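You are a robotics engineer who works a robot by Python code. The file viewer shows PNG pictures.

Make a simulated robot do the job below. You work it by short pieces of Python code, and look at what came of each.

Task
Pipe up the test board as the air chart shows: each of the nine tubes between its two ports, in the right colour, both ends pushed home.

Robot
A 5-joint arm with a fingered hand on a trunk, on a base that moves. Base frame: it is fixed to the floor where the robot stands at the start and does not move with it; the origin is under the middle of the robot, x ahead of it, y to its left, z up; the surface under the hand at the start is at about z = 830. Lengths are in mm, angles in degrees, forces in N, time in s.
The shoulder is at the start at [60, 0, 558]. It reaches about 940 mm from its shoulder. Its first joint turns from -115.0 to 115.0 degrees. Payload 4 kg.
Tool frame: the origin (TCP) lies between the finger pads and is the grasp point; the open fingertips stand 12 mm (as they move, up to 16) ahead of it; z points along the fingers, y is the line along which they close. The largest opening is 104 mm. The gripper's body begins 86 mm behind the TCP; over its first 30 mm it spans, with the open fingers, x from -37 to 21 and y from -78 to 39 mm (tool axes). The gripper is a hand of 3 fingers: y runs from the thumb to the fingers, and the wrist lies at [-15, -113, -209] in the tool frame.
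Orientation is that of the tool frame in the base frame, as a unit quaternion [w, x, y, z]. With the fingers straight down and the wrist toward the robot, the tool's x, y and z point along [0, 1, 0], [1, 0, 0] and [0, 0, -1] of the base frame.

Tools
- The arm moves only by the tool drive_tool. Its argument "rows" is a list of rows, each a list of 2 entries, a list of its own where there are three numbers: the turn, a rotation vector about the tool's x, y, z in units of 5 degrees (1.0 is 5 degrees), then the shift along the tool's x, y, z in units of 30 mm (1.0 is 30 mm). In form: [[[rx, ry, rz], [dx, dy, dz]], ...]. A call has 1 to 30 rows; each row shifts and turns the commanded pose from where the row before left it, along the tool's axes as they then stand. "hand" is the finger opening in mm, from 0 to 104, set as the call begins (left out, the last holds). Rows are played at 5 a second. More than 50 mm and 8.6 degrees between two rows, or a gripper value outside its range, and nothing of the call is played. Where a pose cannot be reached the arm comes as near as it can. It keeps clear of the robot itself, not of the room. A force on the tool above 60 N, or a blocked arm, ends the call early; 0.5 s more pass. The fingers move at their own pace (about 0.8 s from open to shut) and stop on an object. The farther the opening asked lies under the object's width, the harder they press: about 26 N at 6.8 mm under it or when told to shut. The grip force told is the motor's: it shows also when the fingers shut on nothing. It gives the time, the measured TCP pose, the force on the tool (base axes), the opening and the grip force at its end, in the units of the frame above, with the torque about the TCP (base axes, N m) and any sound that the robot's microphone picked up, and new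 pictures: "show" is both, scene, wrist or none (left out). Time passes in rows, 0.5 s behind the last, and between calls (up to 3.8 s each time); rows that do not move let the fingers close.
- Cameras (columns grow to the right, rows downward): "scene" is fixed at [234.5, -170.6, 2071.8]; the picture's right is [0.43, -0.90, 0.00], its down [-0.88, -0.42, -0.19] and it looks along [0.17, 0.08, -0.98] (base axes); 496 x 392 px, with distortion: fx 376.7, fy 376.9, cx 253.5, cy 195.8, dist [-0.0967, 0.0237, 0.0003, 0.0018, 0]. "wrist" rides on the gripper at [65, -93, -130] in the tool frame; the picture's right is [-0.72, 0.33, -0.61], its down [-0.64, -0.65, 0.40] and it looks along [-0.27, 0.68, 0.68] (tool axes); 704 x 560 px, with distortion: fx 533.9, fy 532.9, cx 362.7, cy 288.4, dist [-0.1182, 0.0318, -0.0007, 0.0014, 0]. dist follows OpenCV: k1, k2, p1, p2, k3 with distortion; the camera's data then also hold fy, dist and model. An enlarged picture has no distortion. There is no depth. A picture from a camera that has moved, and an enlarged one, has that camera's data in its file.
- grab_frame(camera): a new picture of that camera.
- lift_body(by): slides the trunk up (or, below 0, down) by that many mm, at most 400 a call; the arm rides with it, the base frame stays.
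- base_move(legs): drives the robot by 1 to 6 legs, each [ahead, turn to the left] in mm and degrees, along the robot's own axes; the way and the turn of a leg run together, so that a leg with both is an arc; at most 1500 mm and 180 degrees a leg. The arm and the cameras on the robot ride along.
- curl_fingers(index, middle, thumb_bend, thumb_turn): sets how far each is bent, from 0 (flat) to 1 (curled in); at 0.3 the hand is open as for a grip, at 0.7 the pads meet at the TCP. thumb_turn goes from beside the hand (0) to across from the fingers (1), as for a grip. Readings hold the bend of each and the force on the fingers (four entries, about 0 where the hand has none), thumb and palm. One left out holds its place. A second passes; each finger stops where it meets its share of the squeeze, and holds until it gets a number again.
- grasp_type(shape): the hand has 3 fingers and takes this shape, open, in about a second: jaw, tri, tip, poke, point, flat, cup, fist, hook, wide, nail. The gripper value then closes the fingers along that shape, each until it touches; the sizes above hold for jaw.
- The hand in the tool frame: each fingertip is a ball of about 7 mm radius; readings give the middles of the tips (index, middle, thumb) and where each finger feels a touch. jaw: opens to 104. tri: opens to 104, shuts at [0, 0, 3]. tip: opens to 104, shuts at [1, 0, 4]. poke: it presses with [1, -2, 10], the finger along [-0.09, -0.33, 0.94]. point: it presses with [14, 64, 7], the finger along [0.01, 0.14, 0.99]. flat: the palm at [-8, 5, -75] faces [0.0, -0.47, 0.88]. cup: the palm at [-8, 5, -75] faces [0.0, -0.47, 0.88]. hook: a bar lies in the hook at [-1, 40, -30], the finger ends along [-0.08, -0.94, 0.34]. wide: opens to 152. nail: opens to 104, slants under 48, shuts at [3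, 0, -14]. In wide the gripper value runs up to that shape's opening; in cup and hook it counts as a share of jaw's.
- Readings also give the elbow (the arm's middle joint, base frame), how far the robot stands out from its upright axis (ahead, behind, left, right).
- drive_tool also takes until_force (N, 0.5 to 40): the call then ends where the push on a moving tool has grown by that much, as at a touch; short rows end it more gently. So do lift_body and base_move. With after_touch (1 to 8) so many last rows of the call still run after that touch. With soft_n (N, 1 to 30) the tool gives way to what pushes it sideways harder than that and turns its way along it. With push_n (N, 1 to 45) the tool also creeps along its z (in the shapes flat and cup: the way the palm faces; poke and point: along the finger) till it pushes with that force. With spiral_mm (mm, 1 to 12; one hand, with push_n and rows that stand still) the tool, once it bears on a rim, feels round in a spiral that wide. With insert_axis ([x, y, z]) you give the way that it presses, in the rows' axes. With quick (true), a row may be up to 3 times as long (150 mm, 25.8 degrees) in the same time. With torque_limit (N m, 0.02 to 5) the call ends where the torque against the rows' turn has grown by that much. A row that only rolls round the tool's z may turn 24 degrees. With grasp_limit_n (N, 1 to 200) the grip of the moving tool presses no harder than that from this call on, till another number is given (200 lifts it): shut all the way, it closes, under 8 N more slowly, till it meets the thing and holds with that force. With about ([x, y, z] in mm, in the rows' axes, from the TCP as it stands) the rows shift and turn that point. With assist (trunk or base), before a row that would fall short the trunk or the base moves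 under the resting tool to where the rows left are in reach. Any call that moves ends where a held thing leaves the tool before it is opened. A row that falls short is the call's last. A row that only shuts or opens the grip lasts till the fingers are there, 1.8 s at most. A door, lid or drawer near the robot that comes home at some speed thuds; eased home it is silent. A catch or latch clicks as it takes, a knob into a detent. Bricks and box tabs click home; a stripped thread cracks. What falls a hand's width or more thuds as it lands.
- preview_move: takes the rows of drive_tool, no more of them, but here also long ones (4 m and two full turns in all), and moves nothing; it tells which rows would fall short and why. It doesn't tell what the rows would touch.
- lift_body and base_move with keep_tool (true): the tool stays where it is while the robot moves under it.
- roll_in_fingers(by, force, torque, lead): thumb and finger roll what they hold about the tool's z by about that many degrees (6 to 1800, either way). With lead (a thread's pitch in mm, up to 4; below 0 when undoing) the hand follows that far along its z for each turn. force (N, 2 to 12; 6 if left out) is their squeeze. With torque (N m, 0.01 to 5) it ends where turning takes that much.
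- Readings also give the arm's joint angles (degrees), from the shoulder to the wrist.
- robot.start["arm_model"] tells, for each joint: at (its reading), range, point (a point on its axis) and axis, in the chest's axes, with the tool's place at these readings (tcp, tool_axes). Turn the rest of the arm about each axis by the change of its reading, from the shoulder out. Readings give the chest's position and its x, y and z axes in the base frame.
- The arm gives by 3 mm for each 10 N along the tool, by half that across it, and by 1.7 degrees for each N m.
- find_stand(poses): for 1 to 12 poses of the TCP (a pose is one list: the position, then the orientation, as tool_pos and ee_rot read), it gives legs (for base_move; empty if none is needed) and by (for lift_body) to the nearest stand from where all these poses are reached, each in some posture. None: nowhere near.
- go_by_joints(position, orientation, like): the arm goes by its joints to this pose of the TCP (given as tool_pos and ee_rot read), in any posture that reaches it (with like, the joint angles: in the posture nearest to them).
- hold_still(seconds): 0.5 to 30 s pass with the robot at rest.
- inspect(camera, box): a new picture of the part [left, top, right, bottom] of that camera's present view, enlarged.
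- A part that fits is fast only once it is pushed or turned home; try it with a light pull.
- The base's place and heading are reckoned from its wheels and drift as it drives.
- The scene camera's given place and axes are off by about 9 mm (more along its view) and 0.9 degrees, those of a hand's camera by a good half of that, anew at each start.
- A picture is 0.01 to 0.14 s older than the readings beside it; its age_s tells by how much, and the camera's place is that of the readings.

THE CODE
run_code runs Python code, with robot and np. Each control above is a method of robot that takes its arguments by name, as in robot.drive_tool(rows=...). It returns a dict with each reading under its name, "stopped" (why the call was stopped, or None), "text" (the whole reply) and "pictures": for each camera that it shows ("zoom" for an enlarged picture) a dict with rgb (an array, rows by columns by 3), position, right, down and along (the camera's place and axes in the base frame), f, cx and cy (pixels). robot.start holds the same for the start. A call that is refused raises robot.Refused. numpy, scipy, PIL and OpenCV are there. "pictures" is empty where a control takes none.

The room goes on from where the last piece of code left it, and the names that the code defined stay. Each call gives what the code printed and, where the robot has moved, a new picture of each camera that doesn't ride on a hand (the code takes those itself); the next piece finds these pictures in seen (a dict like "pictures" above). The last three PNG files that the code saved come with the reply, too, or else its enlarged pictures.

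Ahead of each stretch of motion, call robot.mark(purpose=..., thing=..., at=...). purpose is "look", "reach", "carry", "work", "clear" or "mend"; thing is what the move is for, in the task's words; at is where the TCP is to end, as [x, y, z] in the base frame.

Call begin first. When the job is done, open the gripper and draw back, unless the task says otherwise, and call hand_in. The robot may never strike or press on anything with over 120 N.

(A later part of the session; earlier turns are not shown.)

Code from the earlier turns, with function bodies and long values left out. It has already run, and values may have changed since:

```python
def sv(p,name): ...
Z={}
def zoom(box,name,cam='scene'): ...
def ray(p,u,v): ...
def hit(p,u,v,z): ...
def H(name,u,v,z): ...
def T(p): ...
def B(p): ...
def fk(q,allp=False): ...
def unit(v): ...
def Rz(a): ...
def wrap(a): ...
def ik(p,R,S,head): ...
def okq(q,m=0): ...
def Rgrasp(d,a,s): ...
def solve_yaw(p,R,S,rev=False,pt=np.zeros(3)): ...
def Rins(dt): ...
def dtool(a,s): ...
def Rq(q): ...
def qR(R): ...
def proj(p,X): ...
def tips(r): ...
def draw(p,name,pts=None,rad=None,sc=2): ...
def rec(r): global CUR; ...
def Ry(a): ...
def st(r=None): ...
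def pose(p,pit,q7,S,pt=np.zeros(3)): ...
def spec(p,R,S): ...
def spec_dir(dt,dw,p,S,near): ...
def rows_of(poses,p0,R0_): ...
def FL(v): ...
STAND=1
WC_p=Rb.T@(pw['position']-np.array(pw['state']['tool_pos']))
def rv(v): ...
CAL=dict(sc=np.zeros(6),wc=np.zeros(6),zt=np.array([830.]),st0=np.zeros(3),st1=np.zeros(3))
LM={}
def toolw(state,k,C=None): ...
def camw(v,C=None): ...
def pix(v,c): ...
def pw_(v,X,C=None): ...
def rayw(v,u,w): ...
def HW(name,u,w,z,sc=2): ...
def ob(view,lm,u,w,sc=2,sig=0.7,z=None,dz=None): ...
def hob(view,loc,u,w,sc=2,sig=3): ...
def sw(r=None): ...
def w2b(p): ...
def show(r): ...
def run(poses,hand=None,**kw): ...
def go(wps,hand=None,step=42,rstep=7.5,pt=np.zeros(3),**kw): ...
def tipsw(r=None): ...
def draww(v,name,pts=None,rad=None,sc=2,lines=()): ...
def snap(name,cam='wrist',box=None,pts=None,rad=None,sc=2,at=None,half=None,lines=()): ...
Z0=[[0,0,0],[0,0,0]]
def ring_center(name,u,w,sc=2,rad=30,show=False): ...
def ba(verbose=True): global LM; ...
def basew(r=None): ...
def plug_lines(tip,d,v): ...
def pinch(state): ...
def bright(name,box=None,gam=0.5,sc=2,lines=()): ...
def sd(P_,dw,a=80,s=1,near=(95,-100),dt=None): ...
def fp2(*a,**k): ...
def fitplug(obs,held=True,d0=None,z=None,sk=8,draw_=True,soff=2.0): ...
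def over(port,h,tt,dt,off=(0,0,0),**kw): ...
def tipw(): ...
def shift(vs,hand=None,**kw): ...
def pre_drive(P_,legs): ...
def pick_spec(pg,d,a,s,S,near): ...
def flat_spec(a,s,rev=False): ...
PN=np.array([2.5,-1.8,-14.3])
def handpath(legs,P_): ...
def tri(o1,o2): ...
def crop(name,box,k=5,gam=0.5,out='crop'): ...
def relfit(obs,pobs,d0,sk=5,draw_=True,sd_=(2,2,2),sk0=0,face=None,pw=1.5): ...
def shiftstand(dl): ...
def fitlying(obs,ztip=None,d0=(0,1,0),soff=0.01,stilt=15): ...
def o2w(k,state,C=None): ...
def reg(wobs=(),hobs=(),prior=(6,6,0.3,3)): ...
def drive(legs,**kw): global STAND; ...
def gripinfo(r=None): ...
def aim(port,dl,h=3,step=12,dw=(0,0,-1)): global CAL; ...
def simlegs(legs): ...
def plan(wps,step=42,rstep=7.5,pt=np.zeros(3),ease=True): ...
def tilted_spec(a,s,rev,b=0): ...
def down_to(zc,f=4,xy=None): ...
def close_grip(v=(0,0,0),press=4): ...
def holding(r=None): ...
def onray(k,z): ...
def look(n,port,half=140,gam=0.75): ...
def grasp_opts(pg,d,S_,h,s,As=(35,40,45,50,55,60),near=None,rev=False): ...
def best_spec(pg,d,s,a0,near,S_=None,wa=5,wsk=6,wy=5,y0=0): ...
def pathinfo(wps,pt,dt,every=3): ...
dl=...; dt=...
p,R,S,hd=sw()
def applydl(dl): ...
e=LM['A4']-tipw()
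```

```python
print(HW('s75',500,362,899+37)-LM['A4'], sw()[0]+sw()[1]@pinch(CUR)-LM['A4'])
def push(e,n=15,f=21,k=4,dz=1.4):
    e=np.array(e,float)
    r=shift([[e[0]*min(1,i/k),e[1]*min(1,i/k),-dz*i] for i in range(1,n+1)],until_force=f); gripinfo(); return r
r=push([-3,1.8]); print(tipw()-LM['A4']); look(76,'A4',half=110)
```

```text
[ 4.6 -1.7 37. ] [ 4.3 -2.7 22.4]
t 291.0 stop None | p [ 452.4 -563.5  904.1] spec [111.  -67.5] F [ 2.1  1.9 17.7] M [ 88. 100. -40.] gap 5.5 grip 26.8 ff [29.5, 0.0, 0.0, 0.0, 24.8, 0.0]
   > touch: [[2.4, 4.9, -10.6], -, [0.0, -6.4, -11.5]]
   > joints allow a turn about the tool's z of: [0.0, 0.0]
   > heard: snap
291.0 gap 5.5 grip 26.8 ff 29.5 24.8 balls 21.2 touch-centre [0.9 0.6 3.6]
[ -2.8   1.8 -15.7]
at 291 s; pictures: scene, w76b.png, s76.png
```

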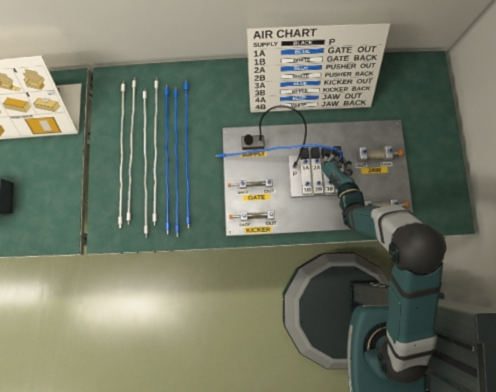

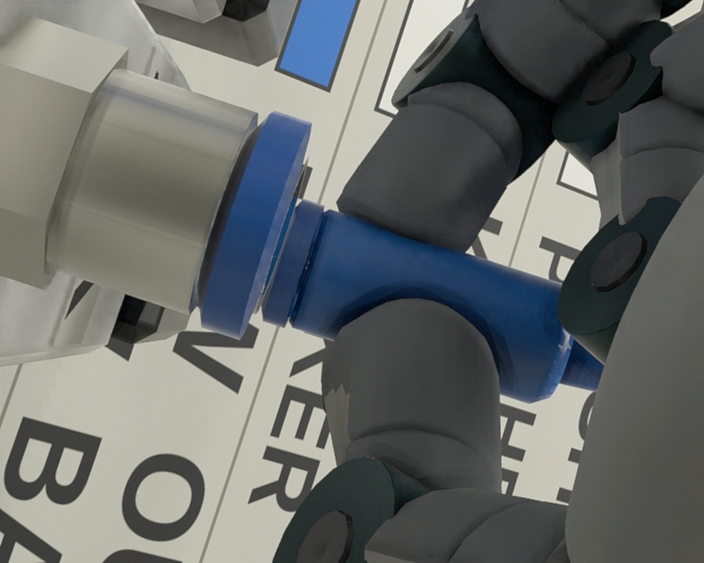

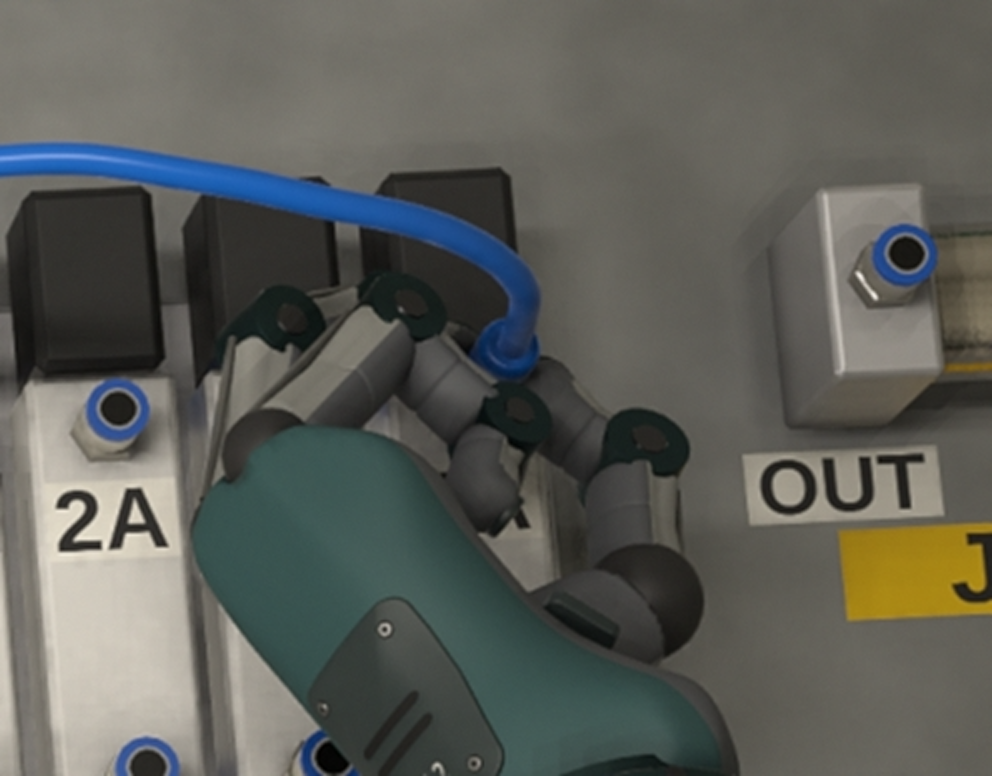

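```python
def pull():
    r=shift([[0,0,4],[0,0,8],[0,0,11],[0,0,11],[0,0,11]]); return r
def release(back=32,up=14,hand=21):
    p,R,S,hd=sw(); h=unit(np.r_[R[:2,2],0])
    robot.mark(purpose='clear',thing='tube plug',at=w2b(p-back*h+[0,0,up]))
    r=shift([[0,0,-1.5],[0,0,-2],[0,0,-2]],hand=hand)
    return shift([-h*back*f+[0,0,up*f] for f in (0.2,0.6,1)])
r=pull(); look(77,'A4',half=110)
r=release(); print(r['shape'],r['fingertips'])
snap('s77o','scene',box=[190,110,420,240])
```

```text
t 292.1 stop None | p [ 452.2 -564.   906.5] spec [111.7 -67.7] F [ 2.6  1.6 -3.7] M [ -31. -120.    0.] gap 5.5 grip 25.7 ff [27.6, 0.0, 0.0, 0.0, 24.0, 0.0]
   > mean force: [2.08, 3.03, -4.34]
   > touch: [[2.6, 4.2, -10.2], -, [1.3, -7.5, -12.0]]
   > joints allow a turn about the tool's z of: [0.0, 0.0]
t 293.2 stop None | p [ 452.2 -564.3  906.5] spec [111.6 -67.6] F [-0.2  1.1 -0.8] M [-18. -13. -20.] gap 23.1 grip 0.1 ff [0.1, 0.0, 0.0, 0.0, 0.1, 0.0]
   > joints allow a turn about the tool's z of: [0.0, 0.0]
t 294.2 stop None | p [ 426.6 -545.5  919.4] spec [111.5 -67.7] F [ 0.9 -0.4  0.7] M [ 9. -5. 10.] gap 22.6 grip 0.0 ff [0.0, 0.0, 0.0, 0.1, 0.1, 0.0]
   > joints allow a turn about the tool's z of: [0.0, 0.0]
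nail [[2.5, 17.7, -13.6], [-8.7, -4.3, -46.5], [1.4, -18.4, -15.0]]
at 294 s; pictures: scene, w77b.png, s77.png, s77o.png
```

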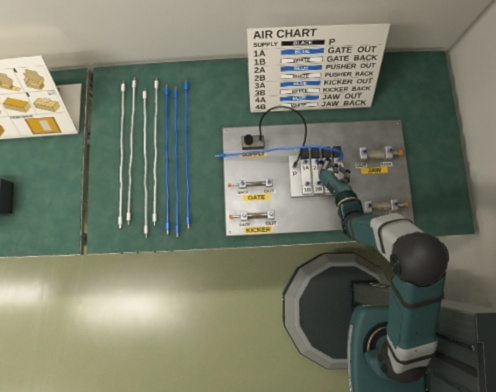

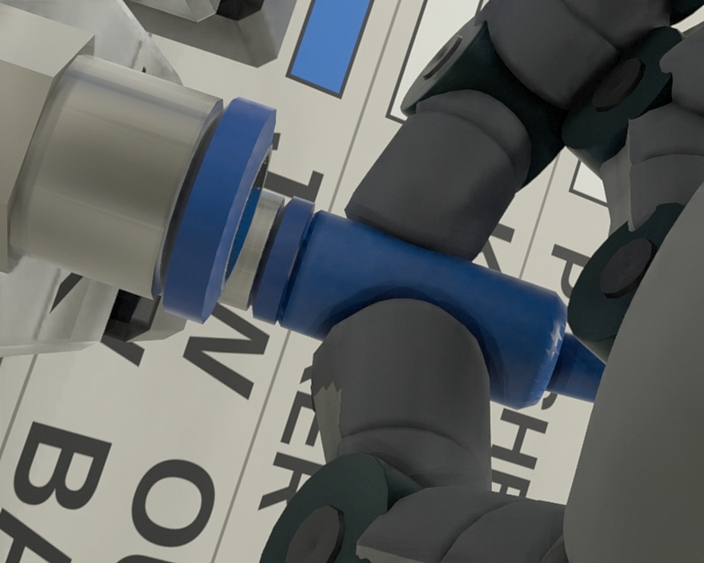

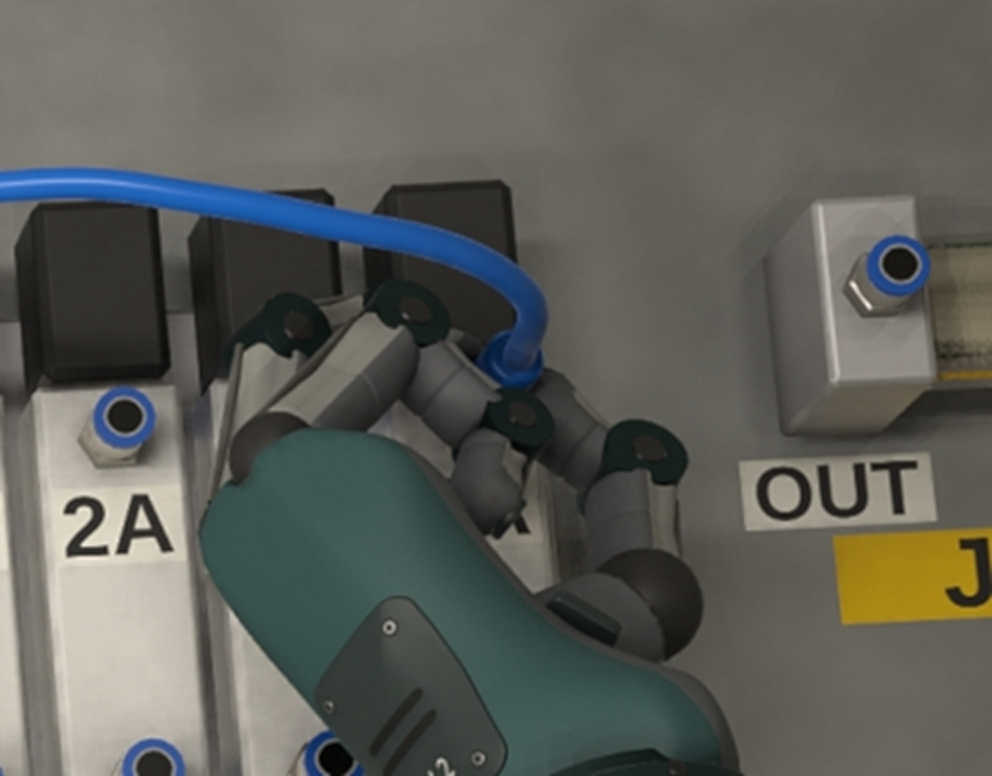

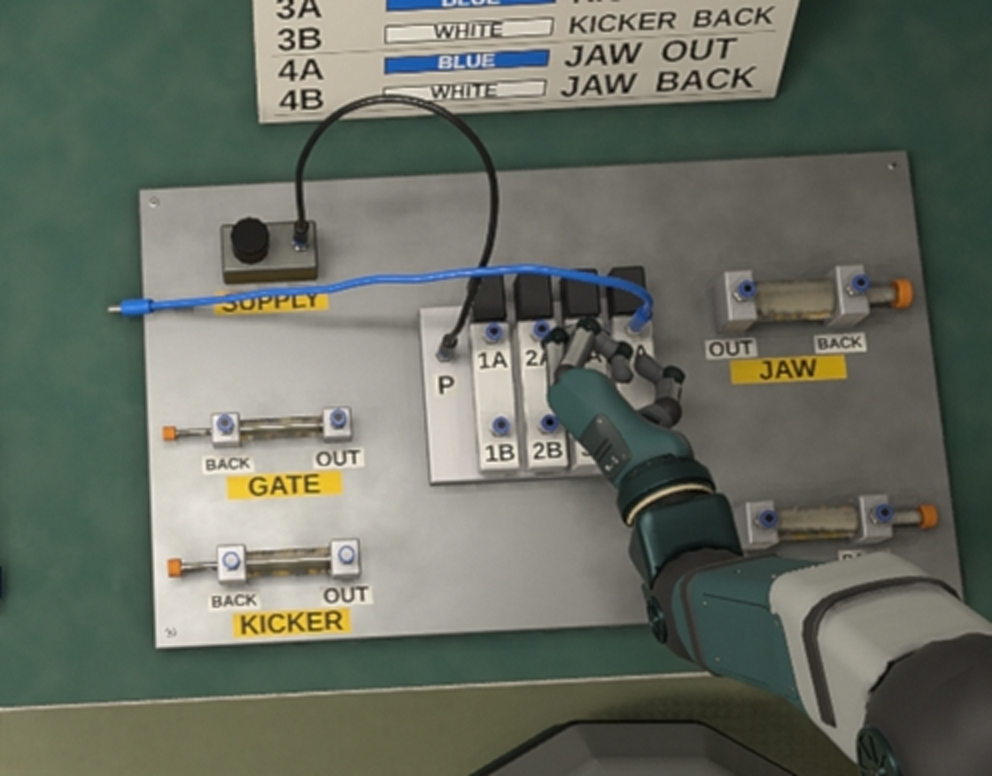

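```python
c=HW('s77o',135,306,843); print(c); snap('s78','scene',at=c,half=30)
```

```text
[ 492.5 -175.1  843. ]
at 294 s; pictures: s78.png
```

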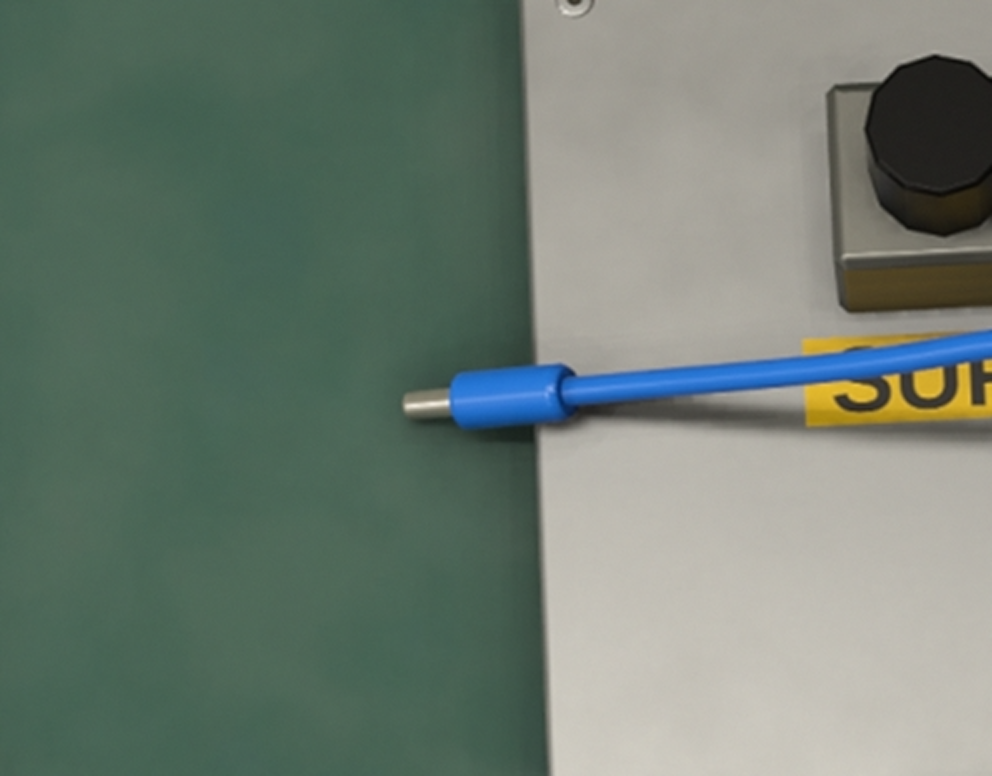

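```python
tip,d=fitlying([('s78',0,403,405,2),('s78',14,458,401,2),('s78',40,568,393,2)],ztip=831,d0=[0,0.94,-0.33],stilt=100)
az=np.arctan2(d[1],d[0]); el=np.radians(-19); d=np.array([np.cos(az)*np.cos(el),np.sin(az)*np.cos(el),np.sin(el)])
tip=HW('s78',403,405,834.5); pg=tip-29*d; print(tip,pg,HW('s78',538,400,838))
fs=best_spec(pg,d,1,52,(150,40))
wps=[([385,-520,965],118,-58),([350,-400,990],135,-20),([410,-250,960],148,20),(pg+[-6,-6,36],*fs)]
pathinfo(wps,PN,dtool(50,1))
```

```text
cost 0.4 tip [ 493.3 -153.1  834. ] az 83.8 elev -23.8 centre [ 490.6 -177.6  844.9] woff [-0. -0. -0.]
[ 493.2 -153.3  834.5] [ 490.2 -180.6  843.9] [ 491.7 -182.1  838. ]
spec [138.5  39.1] a, skew, y tilt [46.4  8.9 -2.3] q [53.5 64.4 71.   3.1 39.1] cam [ 404.8 -175.8  981.5] wrist [ 389.5 -282.5 1017.9]
pt [ 374.1 -501.1  973.8] spec [122. -51.] plug az 105 el -79 y az 52 el 6 cam [ 216. -498. 1010.] wr [ 204. -531. 1118.] J [ 73.  22. 137. -36.]
pt [ 352.  -428.6  988.8] spec [132. -28.] plug az 121 el -60 y az 43 el 7 cam [ 209. -423. 1065.] wr [ 218. -481. 1162.] J [ 66.  17. 131. -17.]
pt [ 361.4 -344.2  985.2] spec [141.  -5.] plug az 120 el -43 y az 31 el 2 cam [ 245. -333. 1097.] wr [ 265. -411. 1178.] J [ 59.  24. 117.   1.]
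pt [ 407.3 -254.1  961.6] spec [148.  19.] plug az 110 el -30 y az 17 el -6 cam [ 322. -235. 1098.] wr [ 335. -329. 1162.] J [55. 39. 94. 16.]
pt [ 474.7 -192.8  890.9] spec [140.  37.] plug az 95 el -17 y az 4 el -3 cam [ 391. -185. 1029.] wr [ 378. -291. 1069.] J [54. 56. 78.  6.]
pt [ 484.2 -186.6  879.9] spec [138.  39.] plug az 93 el -15 y az 2 el -2 cam [ 399. -182. 1017.] wr [ 383. -288. 1054.] J [54. 59. 75.  4.]
16 rows
at 294 s; pictures: none, as the robot has not moved
```

```python
robot.mark(purpose='reach',thing='blue tube, second end',at=w2b(pose(pg,*fs,sw()[2],PN)[0]))
wps[-1]=(pg+[-2,-2,26],*fs)
r=go(wps,pt=PN,hand=22)
snap('w79z',at=pg+[0,0,8],half=110,sc=None); bright('w79z',sc=1,gam=0.7,lines=plug_lines(tip,d,Z['w79z'])); snap('s79','scene',at=pg,half=30,pts=tipsw()[[0,2]],rad=7)
```

```text
t 298.0 stop None | p [ 489.3 -178.2  856. ] spec [138.8  39. ] F [-0.   0.4 -1.1] M [ -9.   5. -10.] gap 22.5 grip 0.1 ff [0.0, 0.1, 0.0, 0.1, 0.0, 0.1]
   > joints allow a turn about the tool's z of: [0.0, 0.0]
at 298 s; pictures: scene, w79zb.png, s79.png
```

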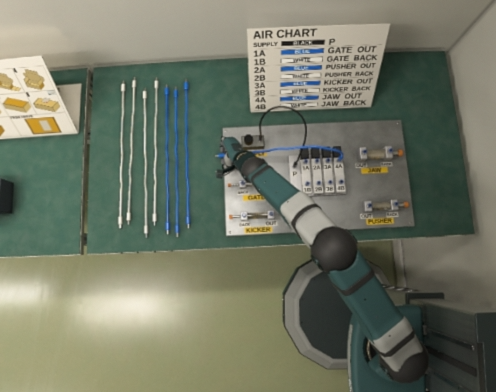

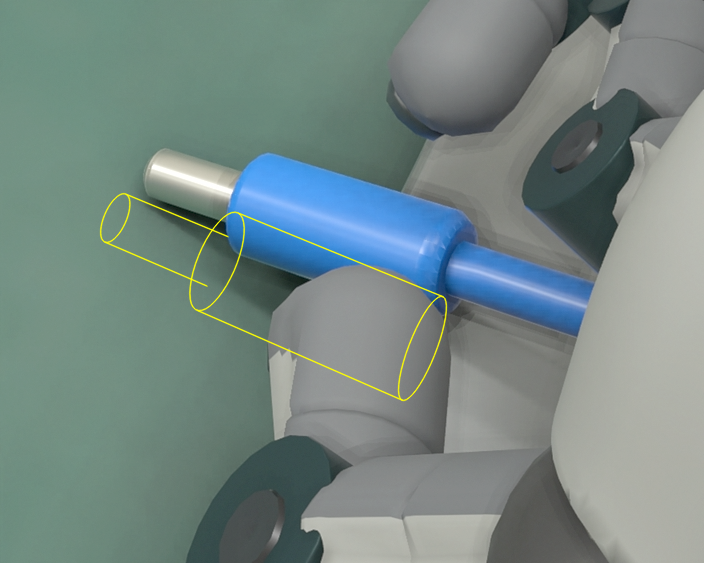

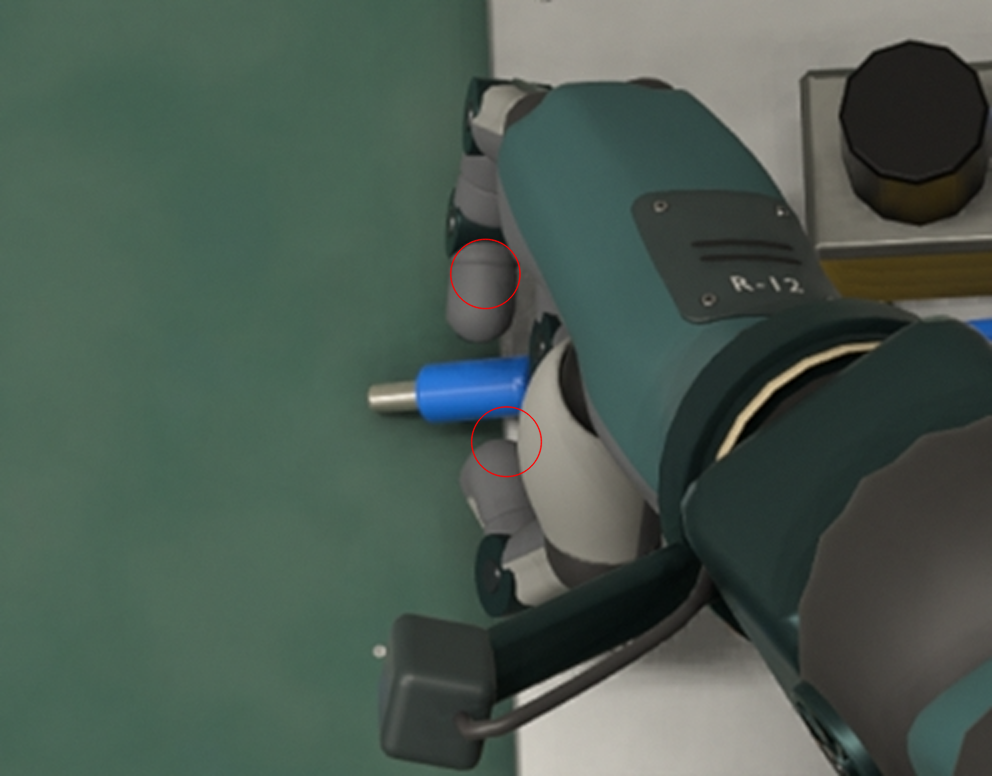

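```python
reg(wobs=[('w79z',tip,157,173,1),('w79z',tip-40*d,452,258,1)],hobs=[('s79',0,480,307),('s79',2,495,474)],prior=(10,10,0.3,3))
tip,d=fitlying([('s79',0,369,399,2),('s79',14,424,394,2),('s78',40,568,393,2),('w79z',0,157,173,1),('w79z',14,252,202,1),('w79z',40,452,258,1)],d0=d,stilt=100)
draww(Z['w79z'],'w79zf',sc=1,lines=plug_lines(tip,d,Z['w79z']))
print(tipsw())
```

```text
reg: hand moved by [-6.6  1.3 -3.4] stand [-31.1   0.7  -2.3  -1.9] res [-0.4 -1.1  1.7  5.1  0.5  1.1  2.4  1.4]
cost 6.1 tip [ 493.3 -153.6  833. ] az 83.4 elev -28.2 centre [ 490.5 -177.3  845.8] woff [0. 0. 0.]
[[ 501.1 -179.6  865.3]
 [ 481.1 -204.2  891.5]
 [ 465.1 -182.6  867.7]]
at 298 s; pictures: w79zf.png
```

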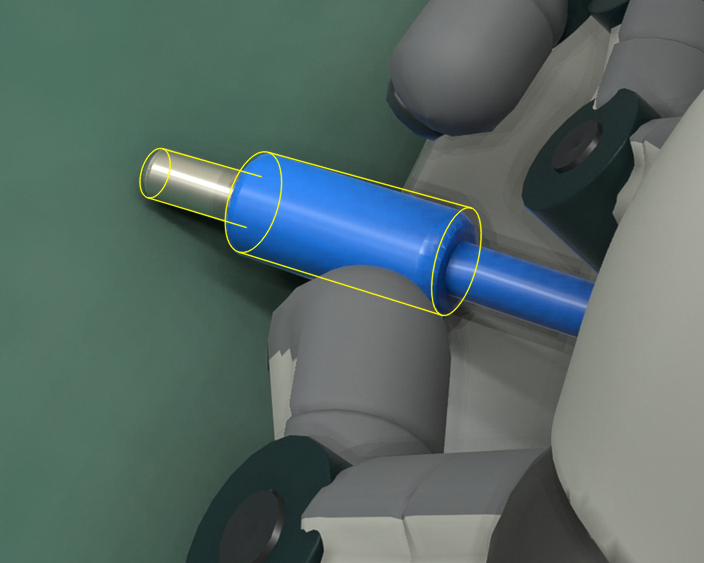

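```python
def gpose(tip,d,s_=27,off=1.5):
    n=unit(np.array([0,0,1.])-d*d[2]); return tip-s_*d+off*n
pg=gpose(tip,d); fs=best_spec(pg,d,1,52,fs,wsk=8)
p,R,S,hd=sw(); g=p+R@PN
r=go([([pg[0],pg[1],g[2]-8],*fs),(pg,*fs)],pt=PN,step=8,until_force=5); print(tipsw(),pg)
snap('w80z',at=pg,half=90,sc=None); bright('w80z',sc=1,gam=0.7,lines=plug_lines(tip,d,Z['w80z'])); snap('s80','scene',at=pg,half=25,pts=tipsw()[[0,2]],rad=7)
```

```text
spec [141.7  27.6] a, skew, y tilt [44.4 16.4 -2. ] q [53.4 65.9 64.2 11.6 27.6] cam [ 401.  -166.3  981.7] wrist [ 400.9 -268.  1032.5]
t 299.6 stop None | p [ 490.6 -174.1  833.1] spec [141.5  27.7] F [-0.6 -0.6 -0.1] M [ 22. -23.   0.] gap 22.5 grip 0.1 ff [0.1, 0.0, 0.1, 0.0, 0.0, 0.1]
   > joints allow a turn about the tool's z of: [0.0, 0.0]
[[ 508.7 -172.2  846.3]
 [ 491.8 -196.1  875.3]
 [ 473.6 -180.5  848.5]] [ 490.6 -176.5  847.1]
at 300 s; pictures: scene, w80zb.png, s80.png
```

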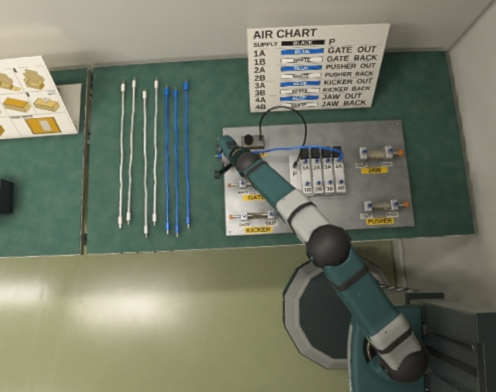

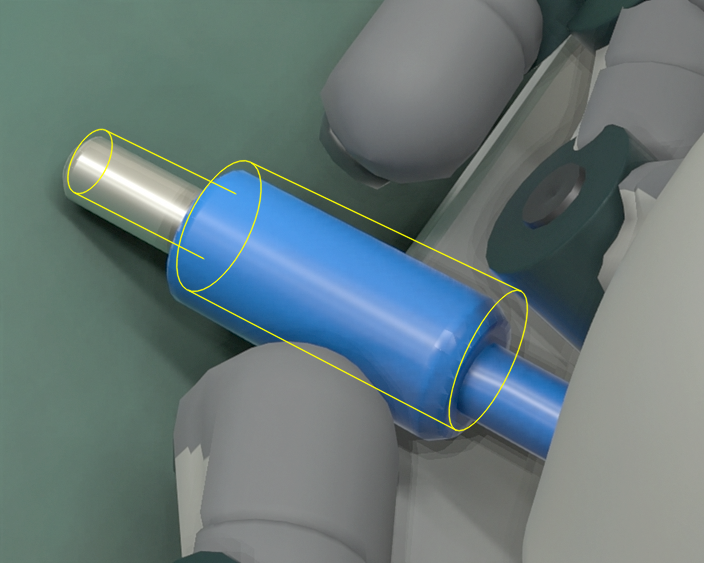

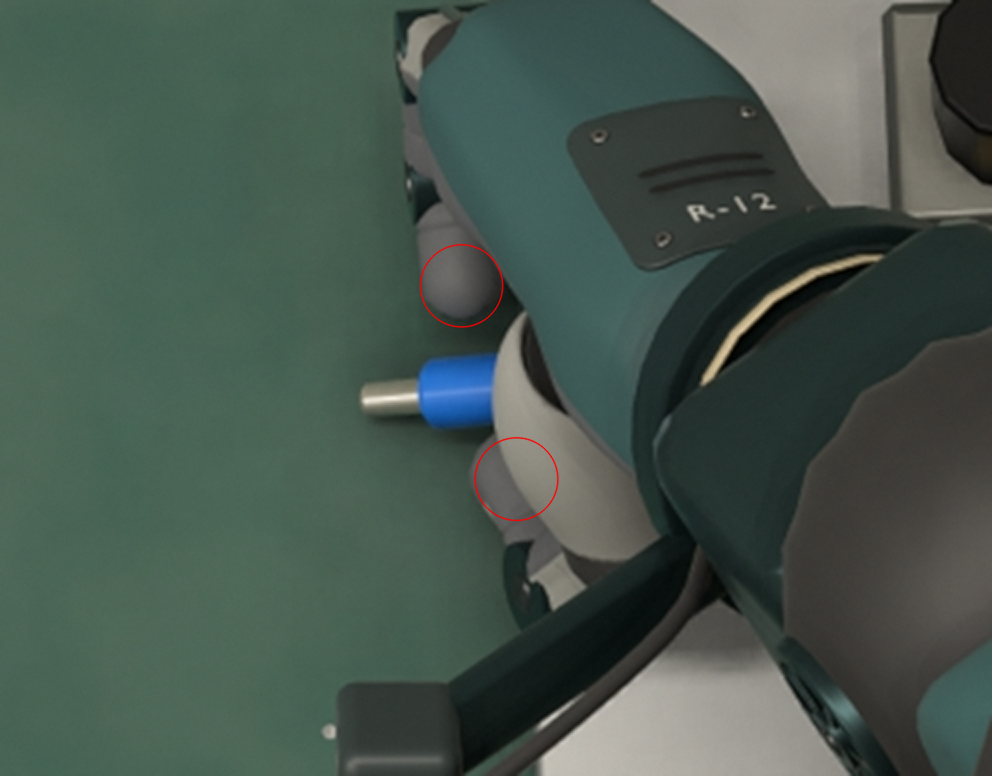

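```python
def ffm(r=None): r=r or CUR; return min(r['finger forces'][0],r['finger forces'][4])
def firm(v=None,mid=1.0):
    if v is not None: r=shift([np.array(v,float)],hand=0,grasp_limit_n=200)
    else: r=rec(robot.drive_tool(rows=[Z0],hand=0,grasp_limit_n=200))
    gripinfo()
    for i in range(5):
        if ffm()>17.5 and CUR['grip_force']>22: break
        r=rec(robot.hold_still(seconds=0.5)); gripinfo()
    if ffm()>17.5 and CUR['grip_force']>22:
        r=rec(robot.curl_fingers(middle=mid)); gripinfo()
    else: print('NOT FIRM')
    return r
tt=PN.copy(); r=firm([-1.2,0,0])
snap('w81z',at=sw()[0]+sw()[1]@PN,half=90,sc=None); bright('w81z',sc=1,gam=0.7)
```

```text
t 300.3 stop None | p [ 490.1 -174.8  832.6] spec [141.4  27.7] F [ 0.2 -0.2  0.2] M [ 13. -18.  20.] gap 12.5 grip 0.2 ff [0.6, 0.0, 0.0, 0.0, 0.5, 0.0]
   > touch: [[4.2, 6.1, -8.6], -, [-1.7, -7.6, -13.6]]
   > joints allow a turn about the tool's z of: [0.0, 0.0]
300.3 gap 12.5 grip 0.2 ff 0.6 0.5 balls 26.5 touch-centre [-1.4  1.   3.5]
300.8 gap 8.0 grip 12.1 ff 9.1 9.0 balls 23.2 touch-centre [-1.1 -0.   6.6]
301.3 gap 6.4 grip 12.1 ff 8.7 8.9 balls 22.2 touch-centre [-1.6  0.7  5.7]
301.9 gap 6.3 grip 11.3 ff 8.6 9.0 balls 22.2 touch-centre [-2.2  0.7  5.5]
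302.4 gap 6.3 grip 11.6 ff 8.7 8.9 balls 22.2 touch-centre [-2.3  1.   5.8]
302.9 gap 6.3 grip 11.6 ff 8.7 8.8 balls 22.2 touch-centre [-2.1  0.9  5.9]
NOT FIRM
at 303 s; pictures: scene, w81zb.png
```

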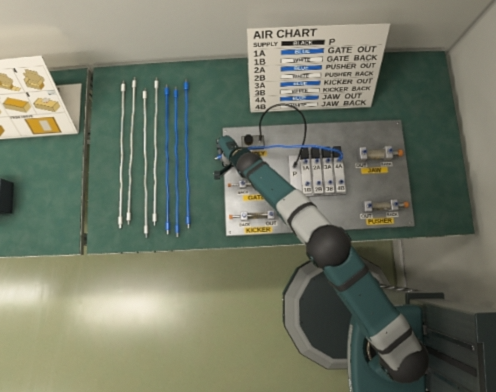

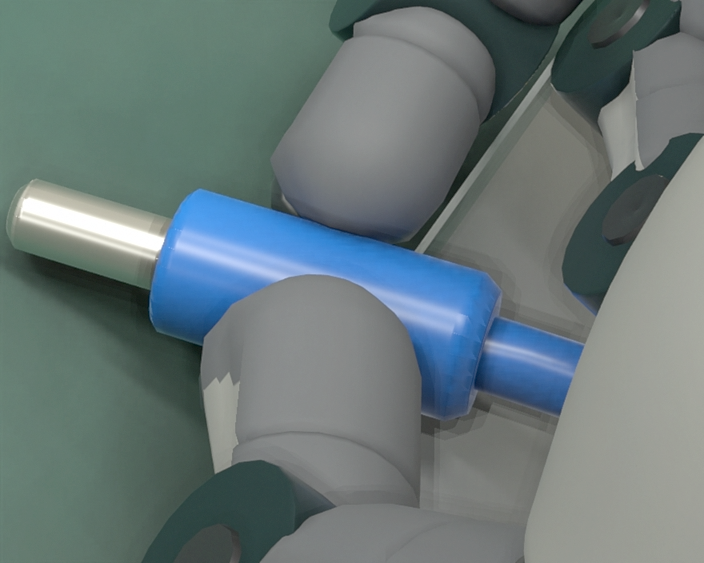

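```python
robot.mark(purpose='mend',thing='blue tube, second end: deeper grip',at=w2b(sw()[0]+[0,0,-3.5]))
n=unit(np.array([0,0,1.])-d*d[2])
r=shift([-0.5*n,-1*n,-2.5*n,-3.8*n],hand=18); print(tipsw())
snap('w82z',at=sw()[0]+sw()[1]@PN,half=90,sc=None); bright('w82z',sc=1,gam=0.7); snap('s82','scene',at=pg,half=25,pts=tipsw()[[0,2]],rad=7)
```

```text
t 304.8 stop None | p [ 489.8 -177.5  830.4] spec [141.4  27.6] F [-0.2  0.6  3. ] M [-53.  29. -20.] gap 18.2 grip 0.1 ff [0.1, 0.0, 0.0, 0.0, 3.1, 0.0]
   > touch: [-, -, [-0.7, -17.1, -8.1]]
   > joints allow a turn about the tool's z of: [0.0, 0.0]
[[ 506.9 -175.8  843.9]
 [ 490.9 -201.   873.6]
 [ 473.6 -182.9  846.8]]
at 305 s; pictures: scene, w82zb.png, s82.png
```

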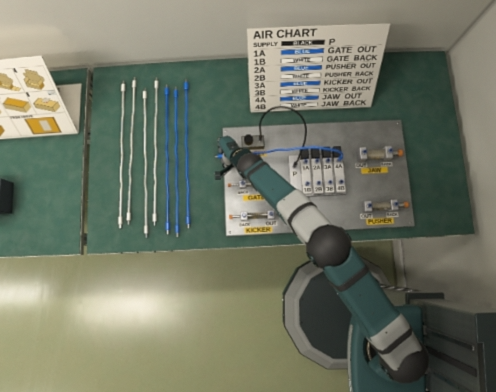

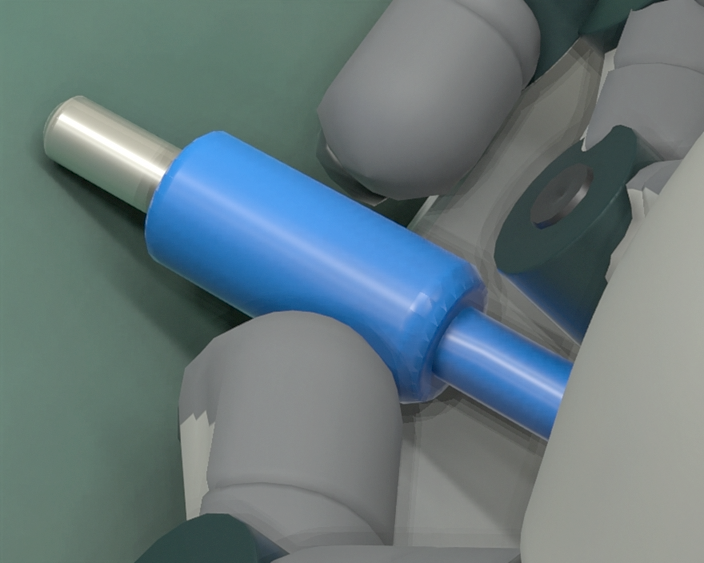

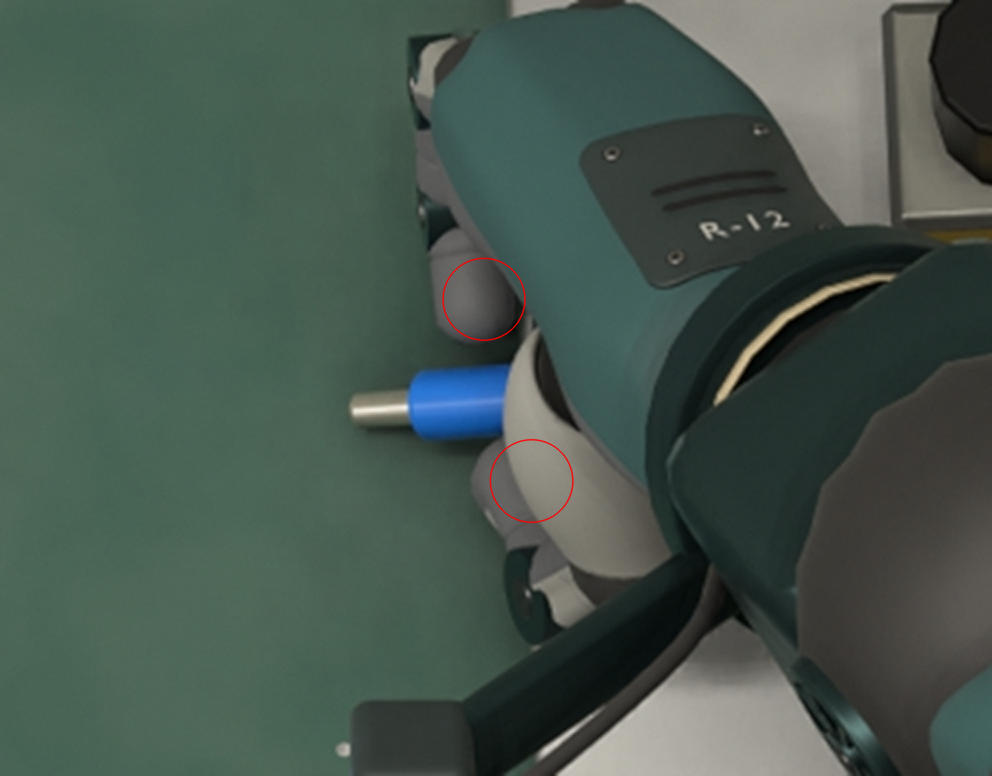

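```python
v=3*d-0.7*n+[-1.2,0,0]
r=shift([v*0.6,v]); r=firm()
snap('w83z',at=sw()[0]+sw()[1]@PN,half=90,sc=None); bright('w83z',sc=1,gam=0.7)
```

```text
t 305.5 stop None | p [ 489.1 -175.4  830.7] spec [141.5  27.7] F [-0.  -1.5  6.3] M [-64.  92.  30.] gap 18.6 grip 0.1 ff [0.0, 0.0, 0.0, 0.1, 6.2, 0.0]
   > touch: [-, -, [-2.9, -18.8, -8.2]]
   > joints allow a turn about the tool's z of: [0.0, 0.0]
306.4 gap 9.3 grip 25.6 ff 17.4 20.4 balls 21.8 touch-centre [1.5 0.1 4.6]
307.0 gap 6.4 grip 26.5 ff 23.3 23.8 balls 20.1 touch-centre [ 2.  -0.1  4.5]
308.0 gap 6.0 grip 23.8 ff 23.4 24.2 balls 20.1 touch-centre [2.  0.4 3.8]
at 308 s; pictures: scene, w83zb.png
```

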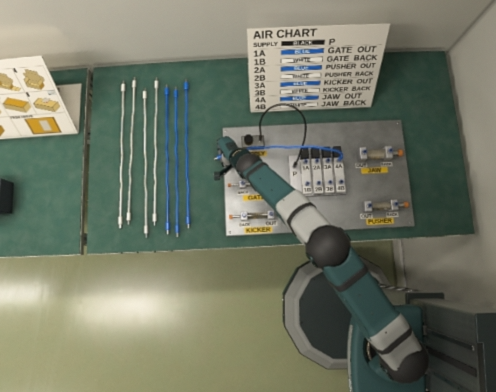

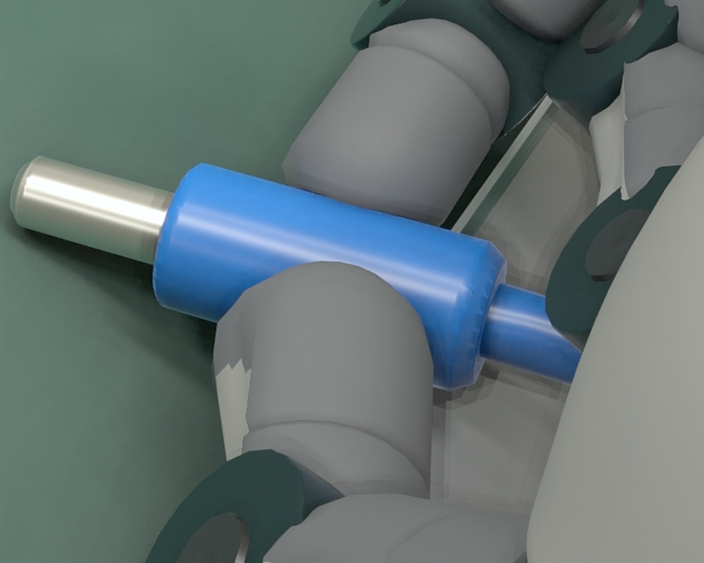

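```python
tt,dt=fitplug([('w83z',0,20,192,1),('w83z',14,172,236,1),('w83z',40,488,322,1)],d0=dtool(48,1),draw_=False)
S=sw()[2]; wJ=sd(LM['JO']+[0,0,22],[0,0,-1],dt=dt,near=(121,-63)); t0=tipw(); print(wJ)
robot.mark(purpose='carry',thing='blue tube, second end to JAW OUT',at=w2b(pose(*wJ,S,tt)[0]))
wps=[(t0+[-4,-6,45],142,25),([410,-300,975],136,-10),([350,-470,985],125,-48),([352,-560,980],123,-56)]
pathinfo(wps+[([400,-635,955],122,-60),wJ],tt,dt,4)
r=go(wps,pt=tt,step=36,rstep=6.5); gripinfo()
snap('w84',sc=1); snap('s84','scene',box=[230,70,420,220])
```

```text
fit cost 2.8 tip [ 483.6 -150.2  829.8] d [-15.  88. -44.] tilt from down 63.7 az 99.8 scene off [-0. -0.] scale 1.024
  in tool: tip [23.4 -0.4  6.9] a 47.0 skew 1.7 pinch from tip 25.7
(array([ 467. , -645.7,  916.5]), np.float64(124.25605158583694), np.float64(-62.15556353408577))
pt [ 446.1 -221.   944.7] spec [140.   8.] plug az 109 el -37 y az 23 el 3 cam [ 343. -233. 1082.] wr [ 356. -324. 1150.] J [56. 43. 87.  9.]
pt [ 383.4 -356.1  980.5] spec [132. -24.] plug az 116 el -59 y az 43 el 8 cam [ 248. -369. 1087.] wr [ 260. -431. 1181.] J [ 62.  22. 118.  -8.]
pt [ 350.4 -509.   983.9] spec [124. -52.] plug az 97 el -82 y az 51 el 4 cam [ 193. -507. 1054.] wr [ 184. -537. 1164.] J [ 74.  12. 139. -26.]
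pt [ 417.6 -640.1  945.2] spec [122. -61.] plug az 28 el -88 y az 42 el 0 cam [ 261. -604. 1007.] wr [ 243. -617. 1118.] J [ 88.  25. 129. -32.]
pt [ 467.  -645.7  916.5] spec [124. -62.] plug az -33 el -90 y az 42 el -2 cam [ 312. -609.  983.] wr [ 299. -621. 1095.] J [ 89.  34. 118. -27.]
18 rows
t 311.8 stop None | p [ 361.8 -568.3  996.8] spec [123.3 -55.8] F [0.1 0.5 1.1] M [-31.   6.  10.] gap 5.9 grip 22.0 ff [22.0, 0.0, 0.0, 0.0, 21.8, 0.0]
   > touch: [[3.9, 4.7, -9.2], -, [3.8, -6.2, -11.2]]
   > joints allow a turn about the tool's z of: [0.0, 0.0]
311.8 gap 5.9 grip 22.0 ff 22.0 21.8 balls 20.5 touch-centre [ 1.1 -0.5  4.7]
at 312 s; pictures: scene, w84.png, s84.png
```

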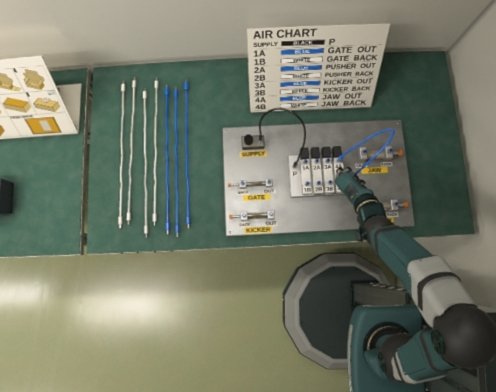

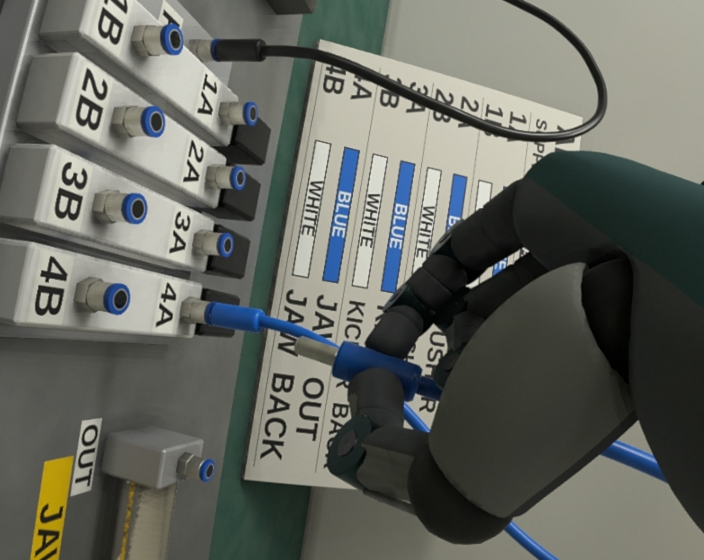

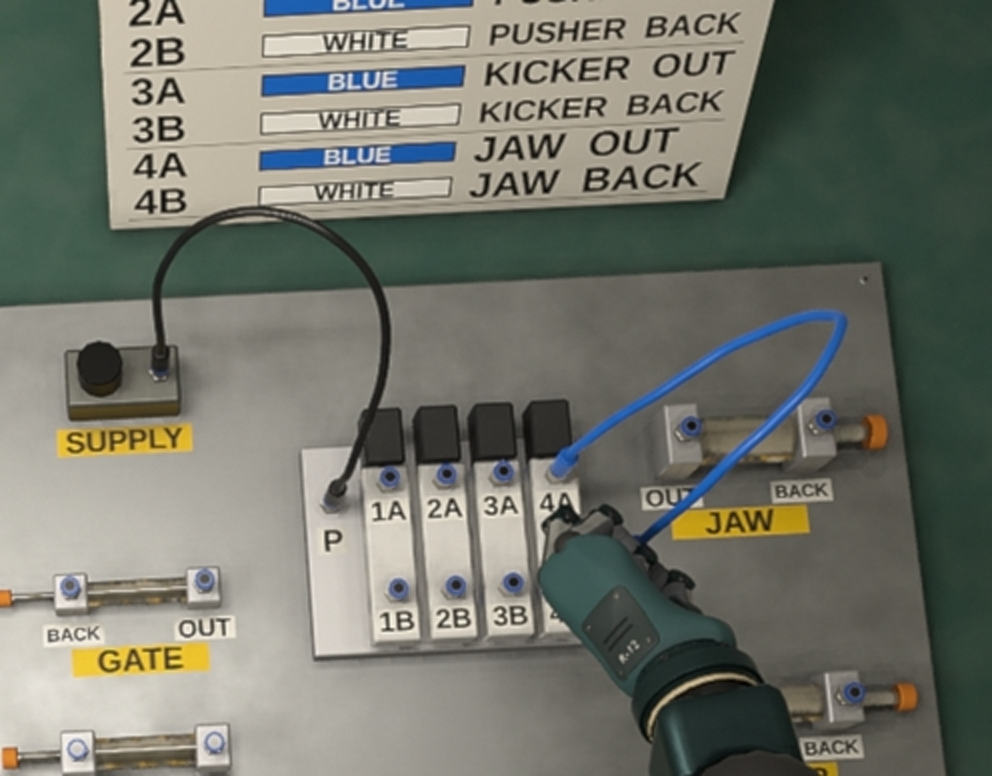

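```python
tt,dt=fitplug([('w84',0,297,346,1),('w84',14,338,359,1),('w84',40,418,382,1)],d0=dt,draw_=False)
reg(wobs=[('w84','JO',207,470,1),('w84','B4',118,298,1),('w84','B3',137,208,1),('w84','A3',226,245,1),('w84','A2',238,178,1)],prior=(8,8,0.3,4))
wJ=sd(LM['JO']+[0,0,20],[0,0,-1],dt=dt,near=(121,-63)); print(wJ)
r=go([([405,-632,950],wJ[1],wJ[2]),wJ],pt=tt,step=30); gripinfo(); look(85,'JO')
```

```text
fit cost 0.1 tip [ 350.8 -558.8  976.5] d [-12.  13. -99.] tilt from down 9.9 az 133.3 scene off [0. 0.] scale 1.003
  in tool: tip [24.5 -1.3  4.6] a 53.7 skew -1.7 pinch from tip 25.4
reg: hand moved by [ 9.7 -4.2  2.7] stand [-21.1  -4.8  -2.1   0.9] res [-0.4 -0.5  0.6  1.  -0.5  0.6  0.2 -0.7  0.2 -0.9]
(array([ 467. , -645.7,  914.5]), np.float64(117.0543543471365), np.float64(-64.71636681075967))
t 313.6 stop None | p [ 475.4 -653.5  937.9] spec [117.2 -64.7] F [-0.1 -0.2  0.3] M [-9.  5. 20.] gap 5.8 grip 21.8 ff [22.0, 0.0, 0.0, 0.0, 21.6, 0.0]
   > touch: [[3.9, 5.0, -8.8], -, [3.6, -5.7, -11.7]]
   > joints allow a turn about the tool's z of: [0.0, 0.0]
313.6 gap 5.8 grip 21.8 ff 22.0 21.6 balls 20.5 touch-centre [ 1.  -0.1  4.6]
at 314 s; pictures: scene, w85b.png, s85.png
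```

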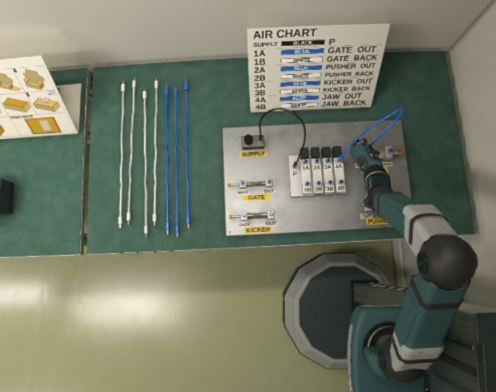

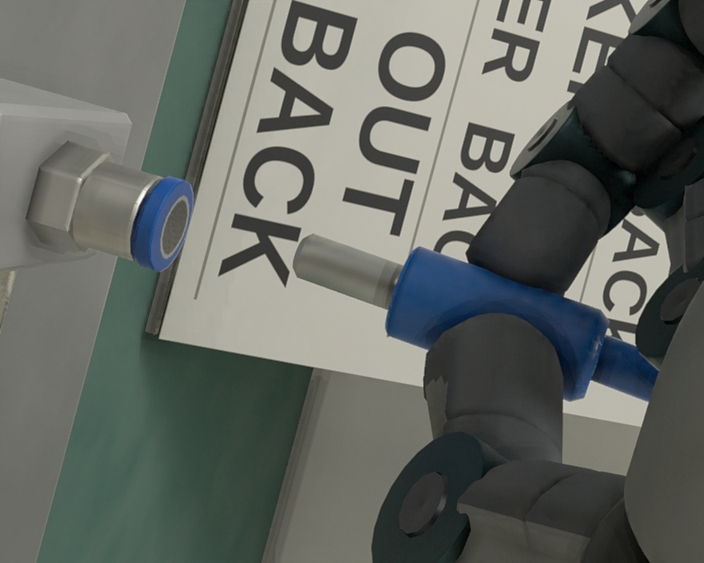

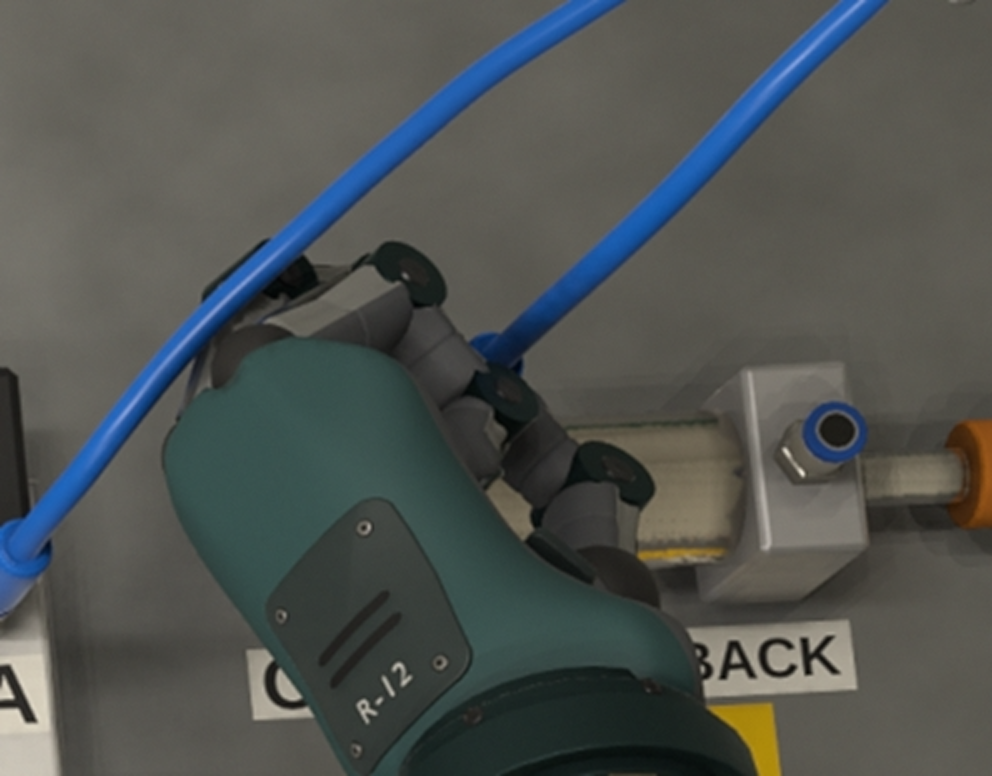

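```python
tt,dt,dl=relfit([('w85',0,300,255,1),('w85',14,403,292,1),('w85',40,590,357,1),('s85',40,494,362,2)],[('w85','JO',174,226,1)],dt,sd_=(3,3,2),draw_=False)
p,R,S,hd=sw(); w=sd(LM['JO']+[0,0,-14],[0,0,-1],dt=dt,near=spec(p,R,S)); pp,RR=pose(*w,S,tt); print('cam at home',pp+RR@WC_p,LM['PO'])
r=aim('JO',dl,3); gripinfo(); look(86,'JO',half=110)
```

```text
fit cost 5.2 tip-port [-0.7  1.3 18. ] sd [3.  0.6 0.8] d [  -2.    4. -100.] tilt 2.8 hand shift [-0.7  1.  -2.9] scale 0.990
  in tool: tip [24.9 -0.9  4. ] a 56.2 skew -0.8 pinch from tip 25.5 axis-pinch [-0.  -0.2  0. ] face -8.1
cam at home [ 305.2 -616.3  920.7] [ 290.9 -645.7  886.5]
t 319.4 stop None | p [ 476.  -653.2  920.8] spec [115.6 -67.4] F [-1.1 -0.8 -0.2] M [-9.  5. 20.] gap 5.8 grip 22.3 ff [22.0, 0.1, 0.1, 0.0, 21.5, 0.1]
   > touch: [[3.5, 4.6, -8.4], -, [4.0, -6.4, -11.0]]
   > joints allow a turn about the tool's z of: [0.0, 0.0]
319.4 gap 5.8 grip 22.3 ff 22.0 21.5 balls 20.5 touch-centre [ 1.  -0.7  5.2]
at 319 s; pictures: scene, w86b.png, s86.png
```

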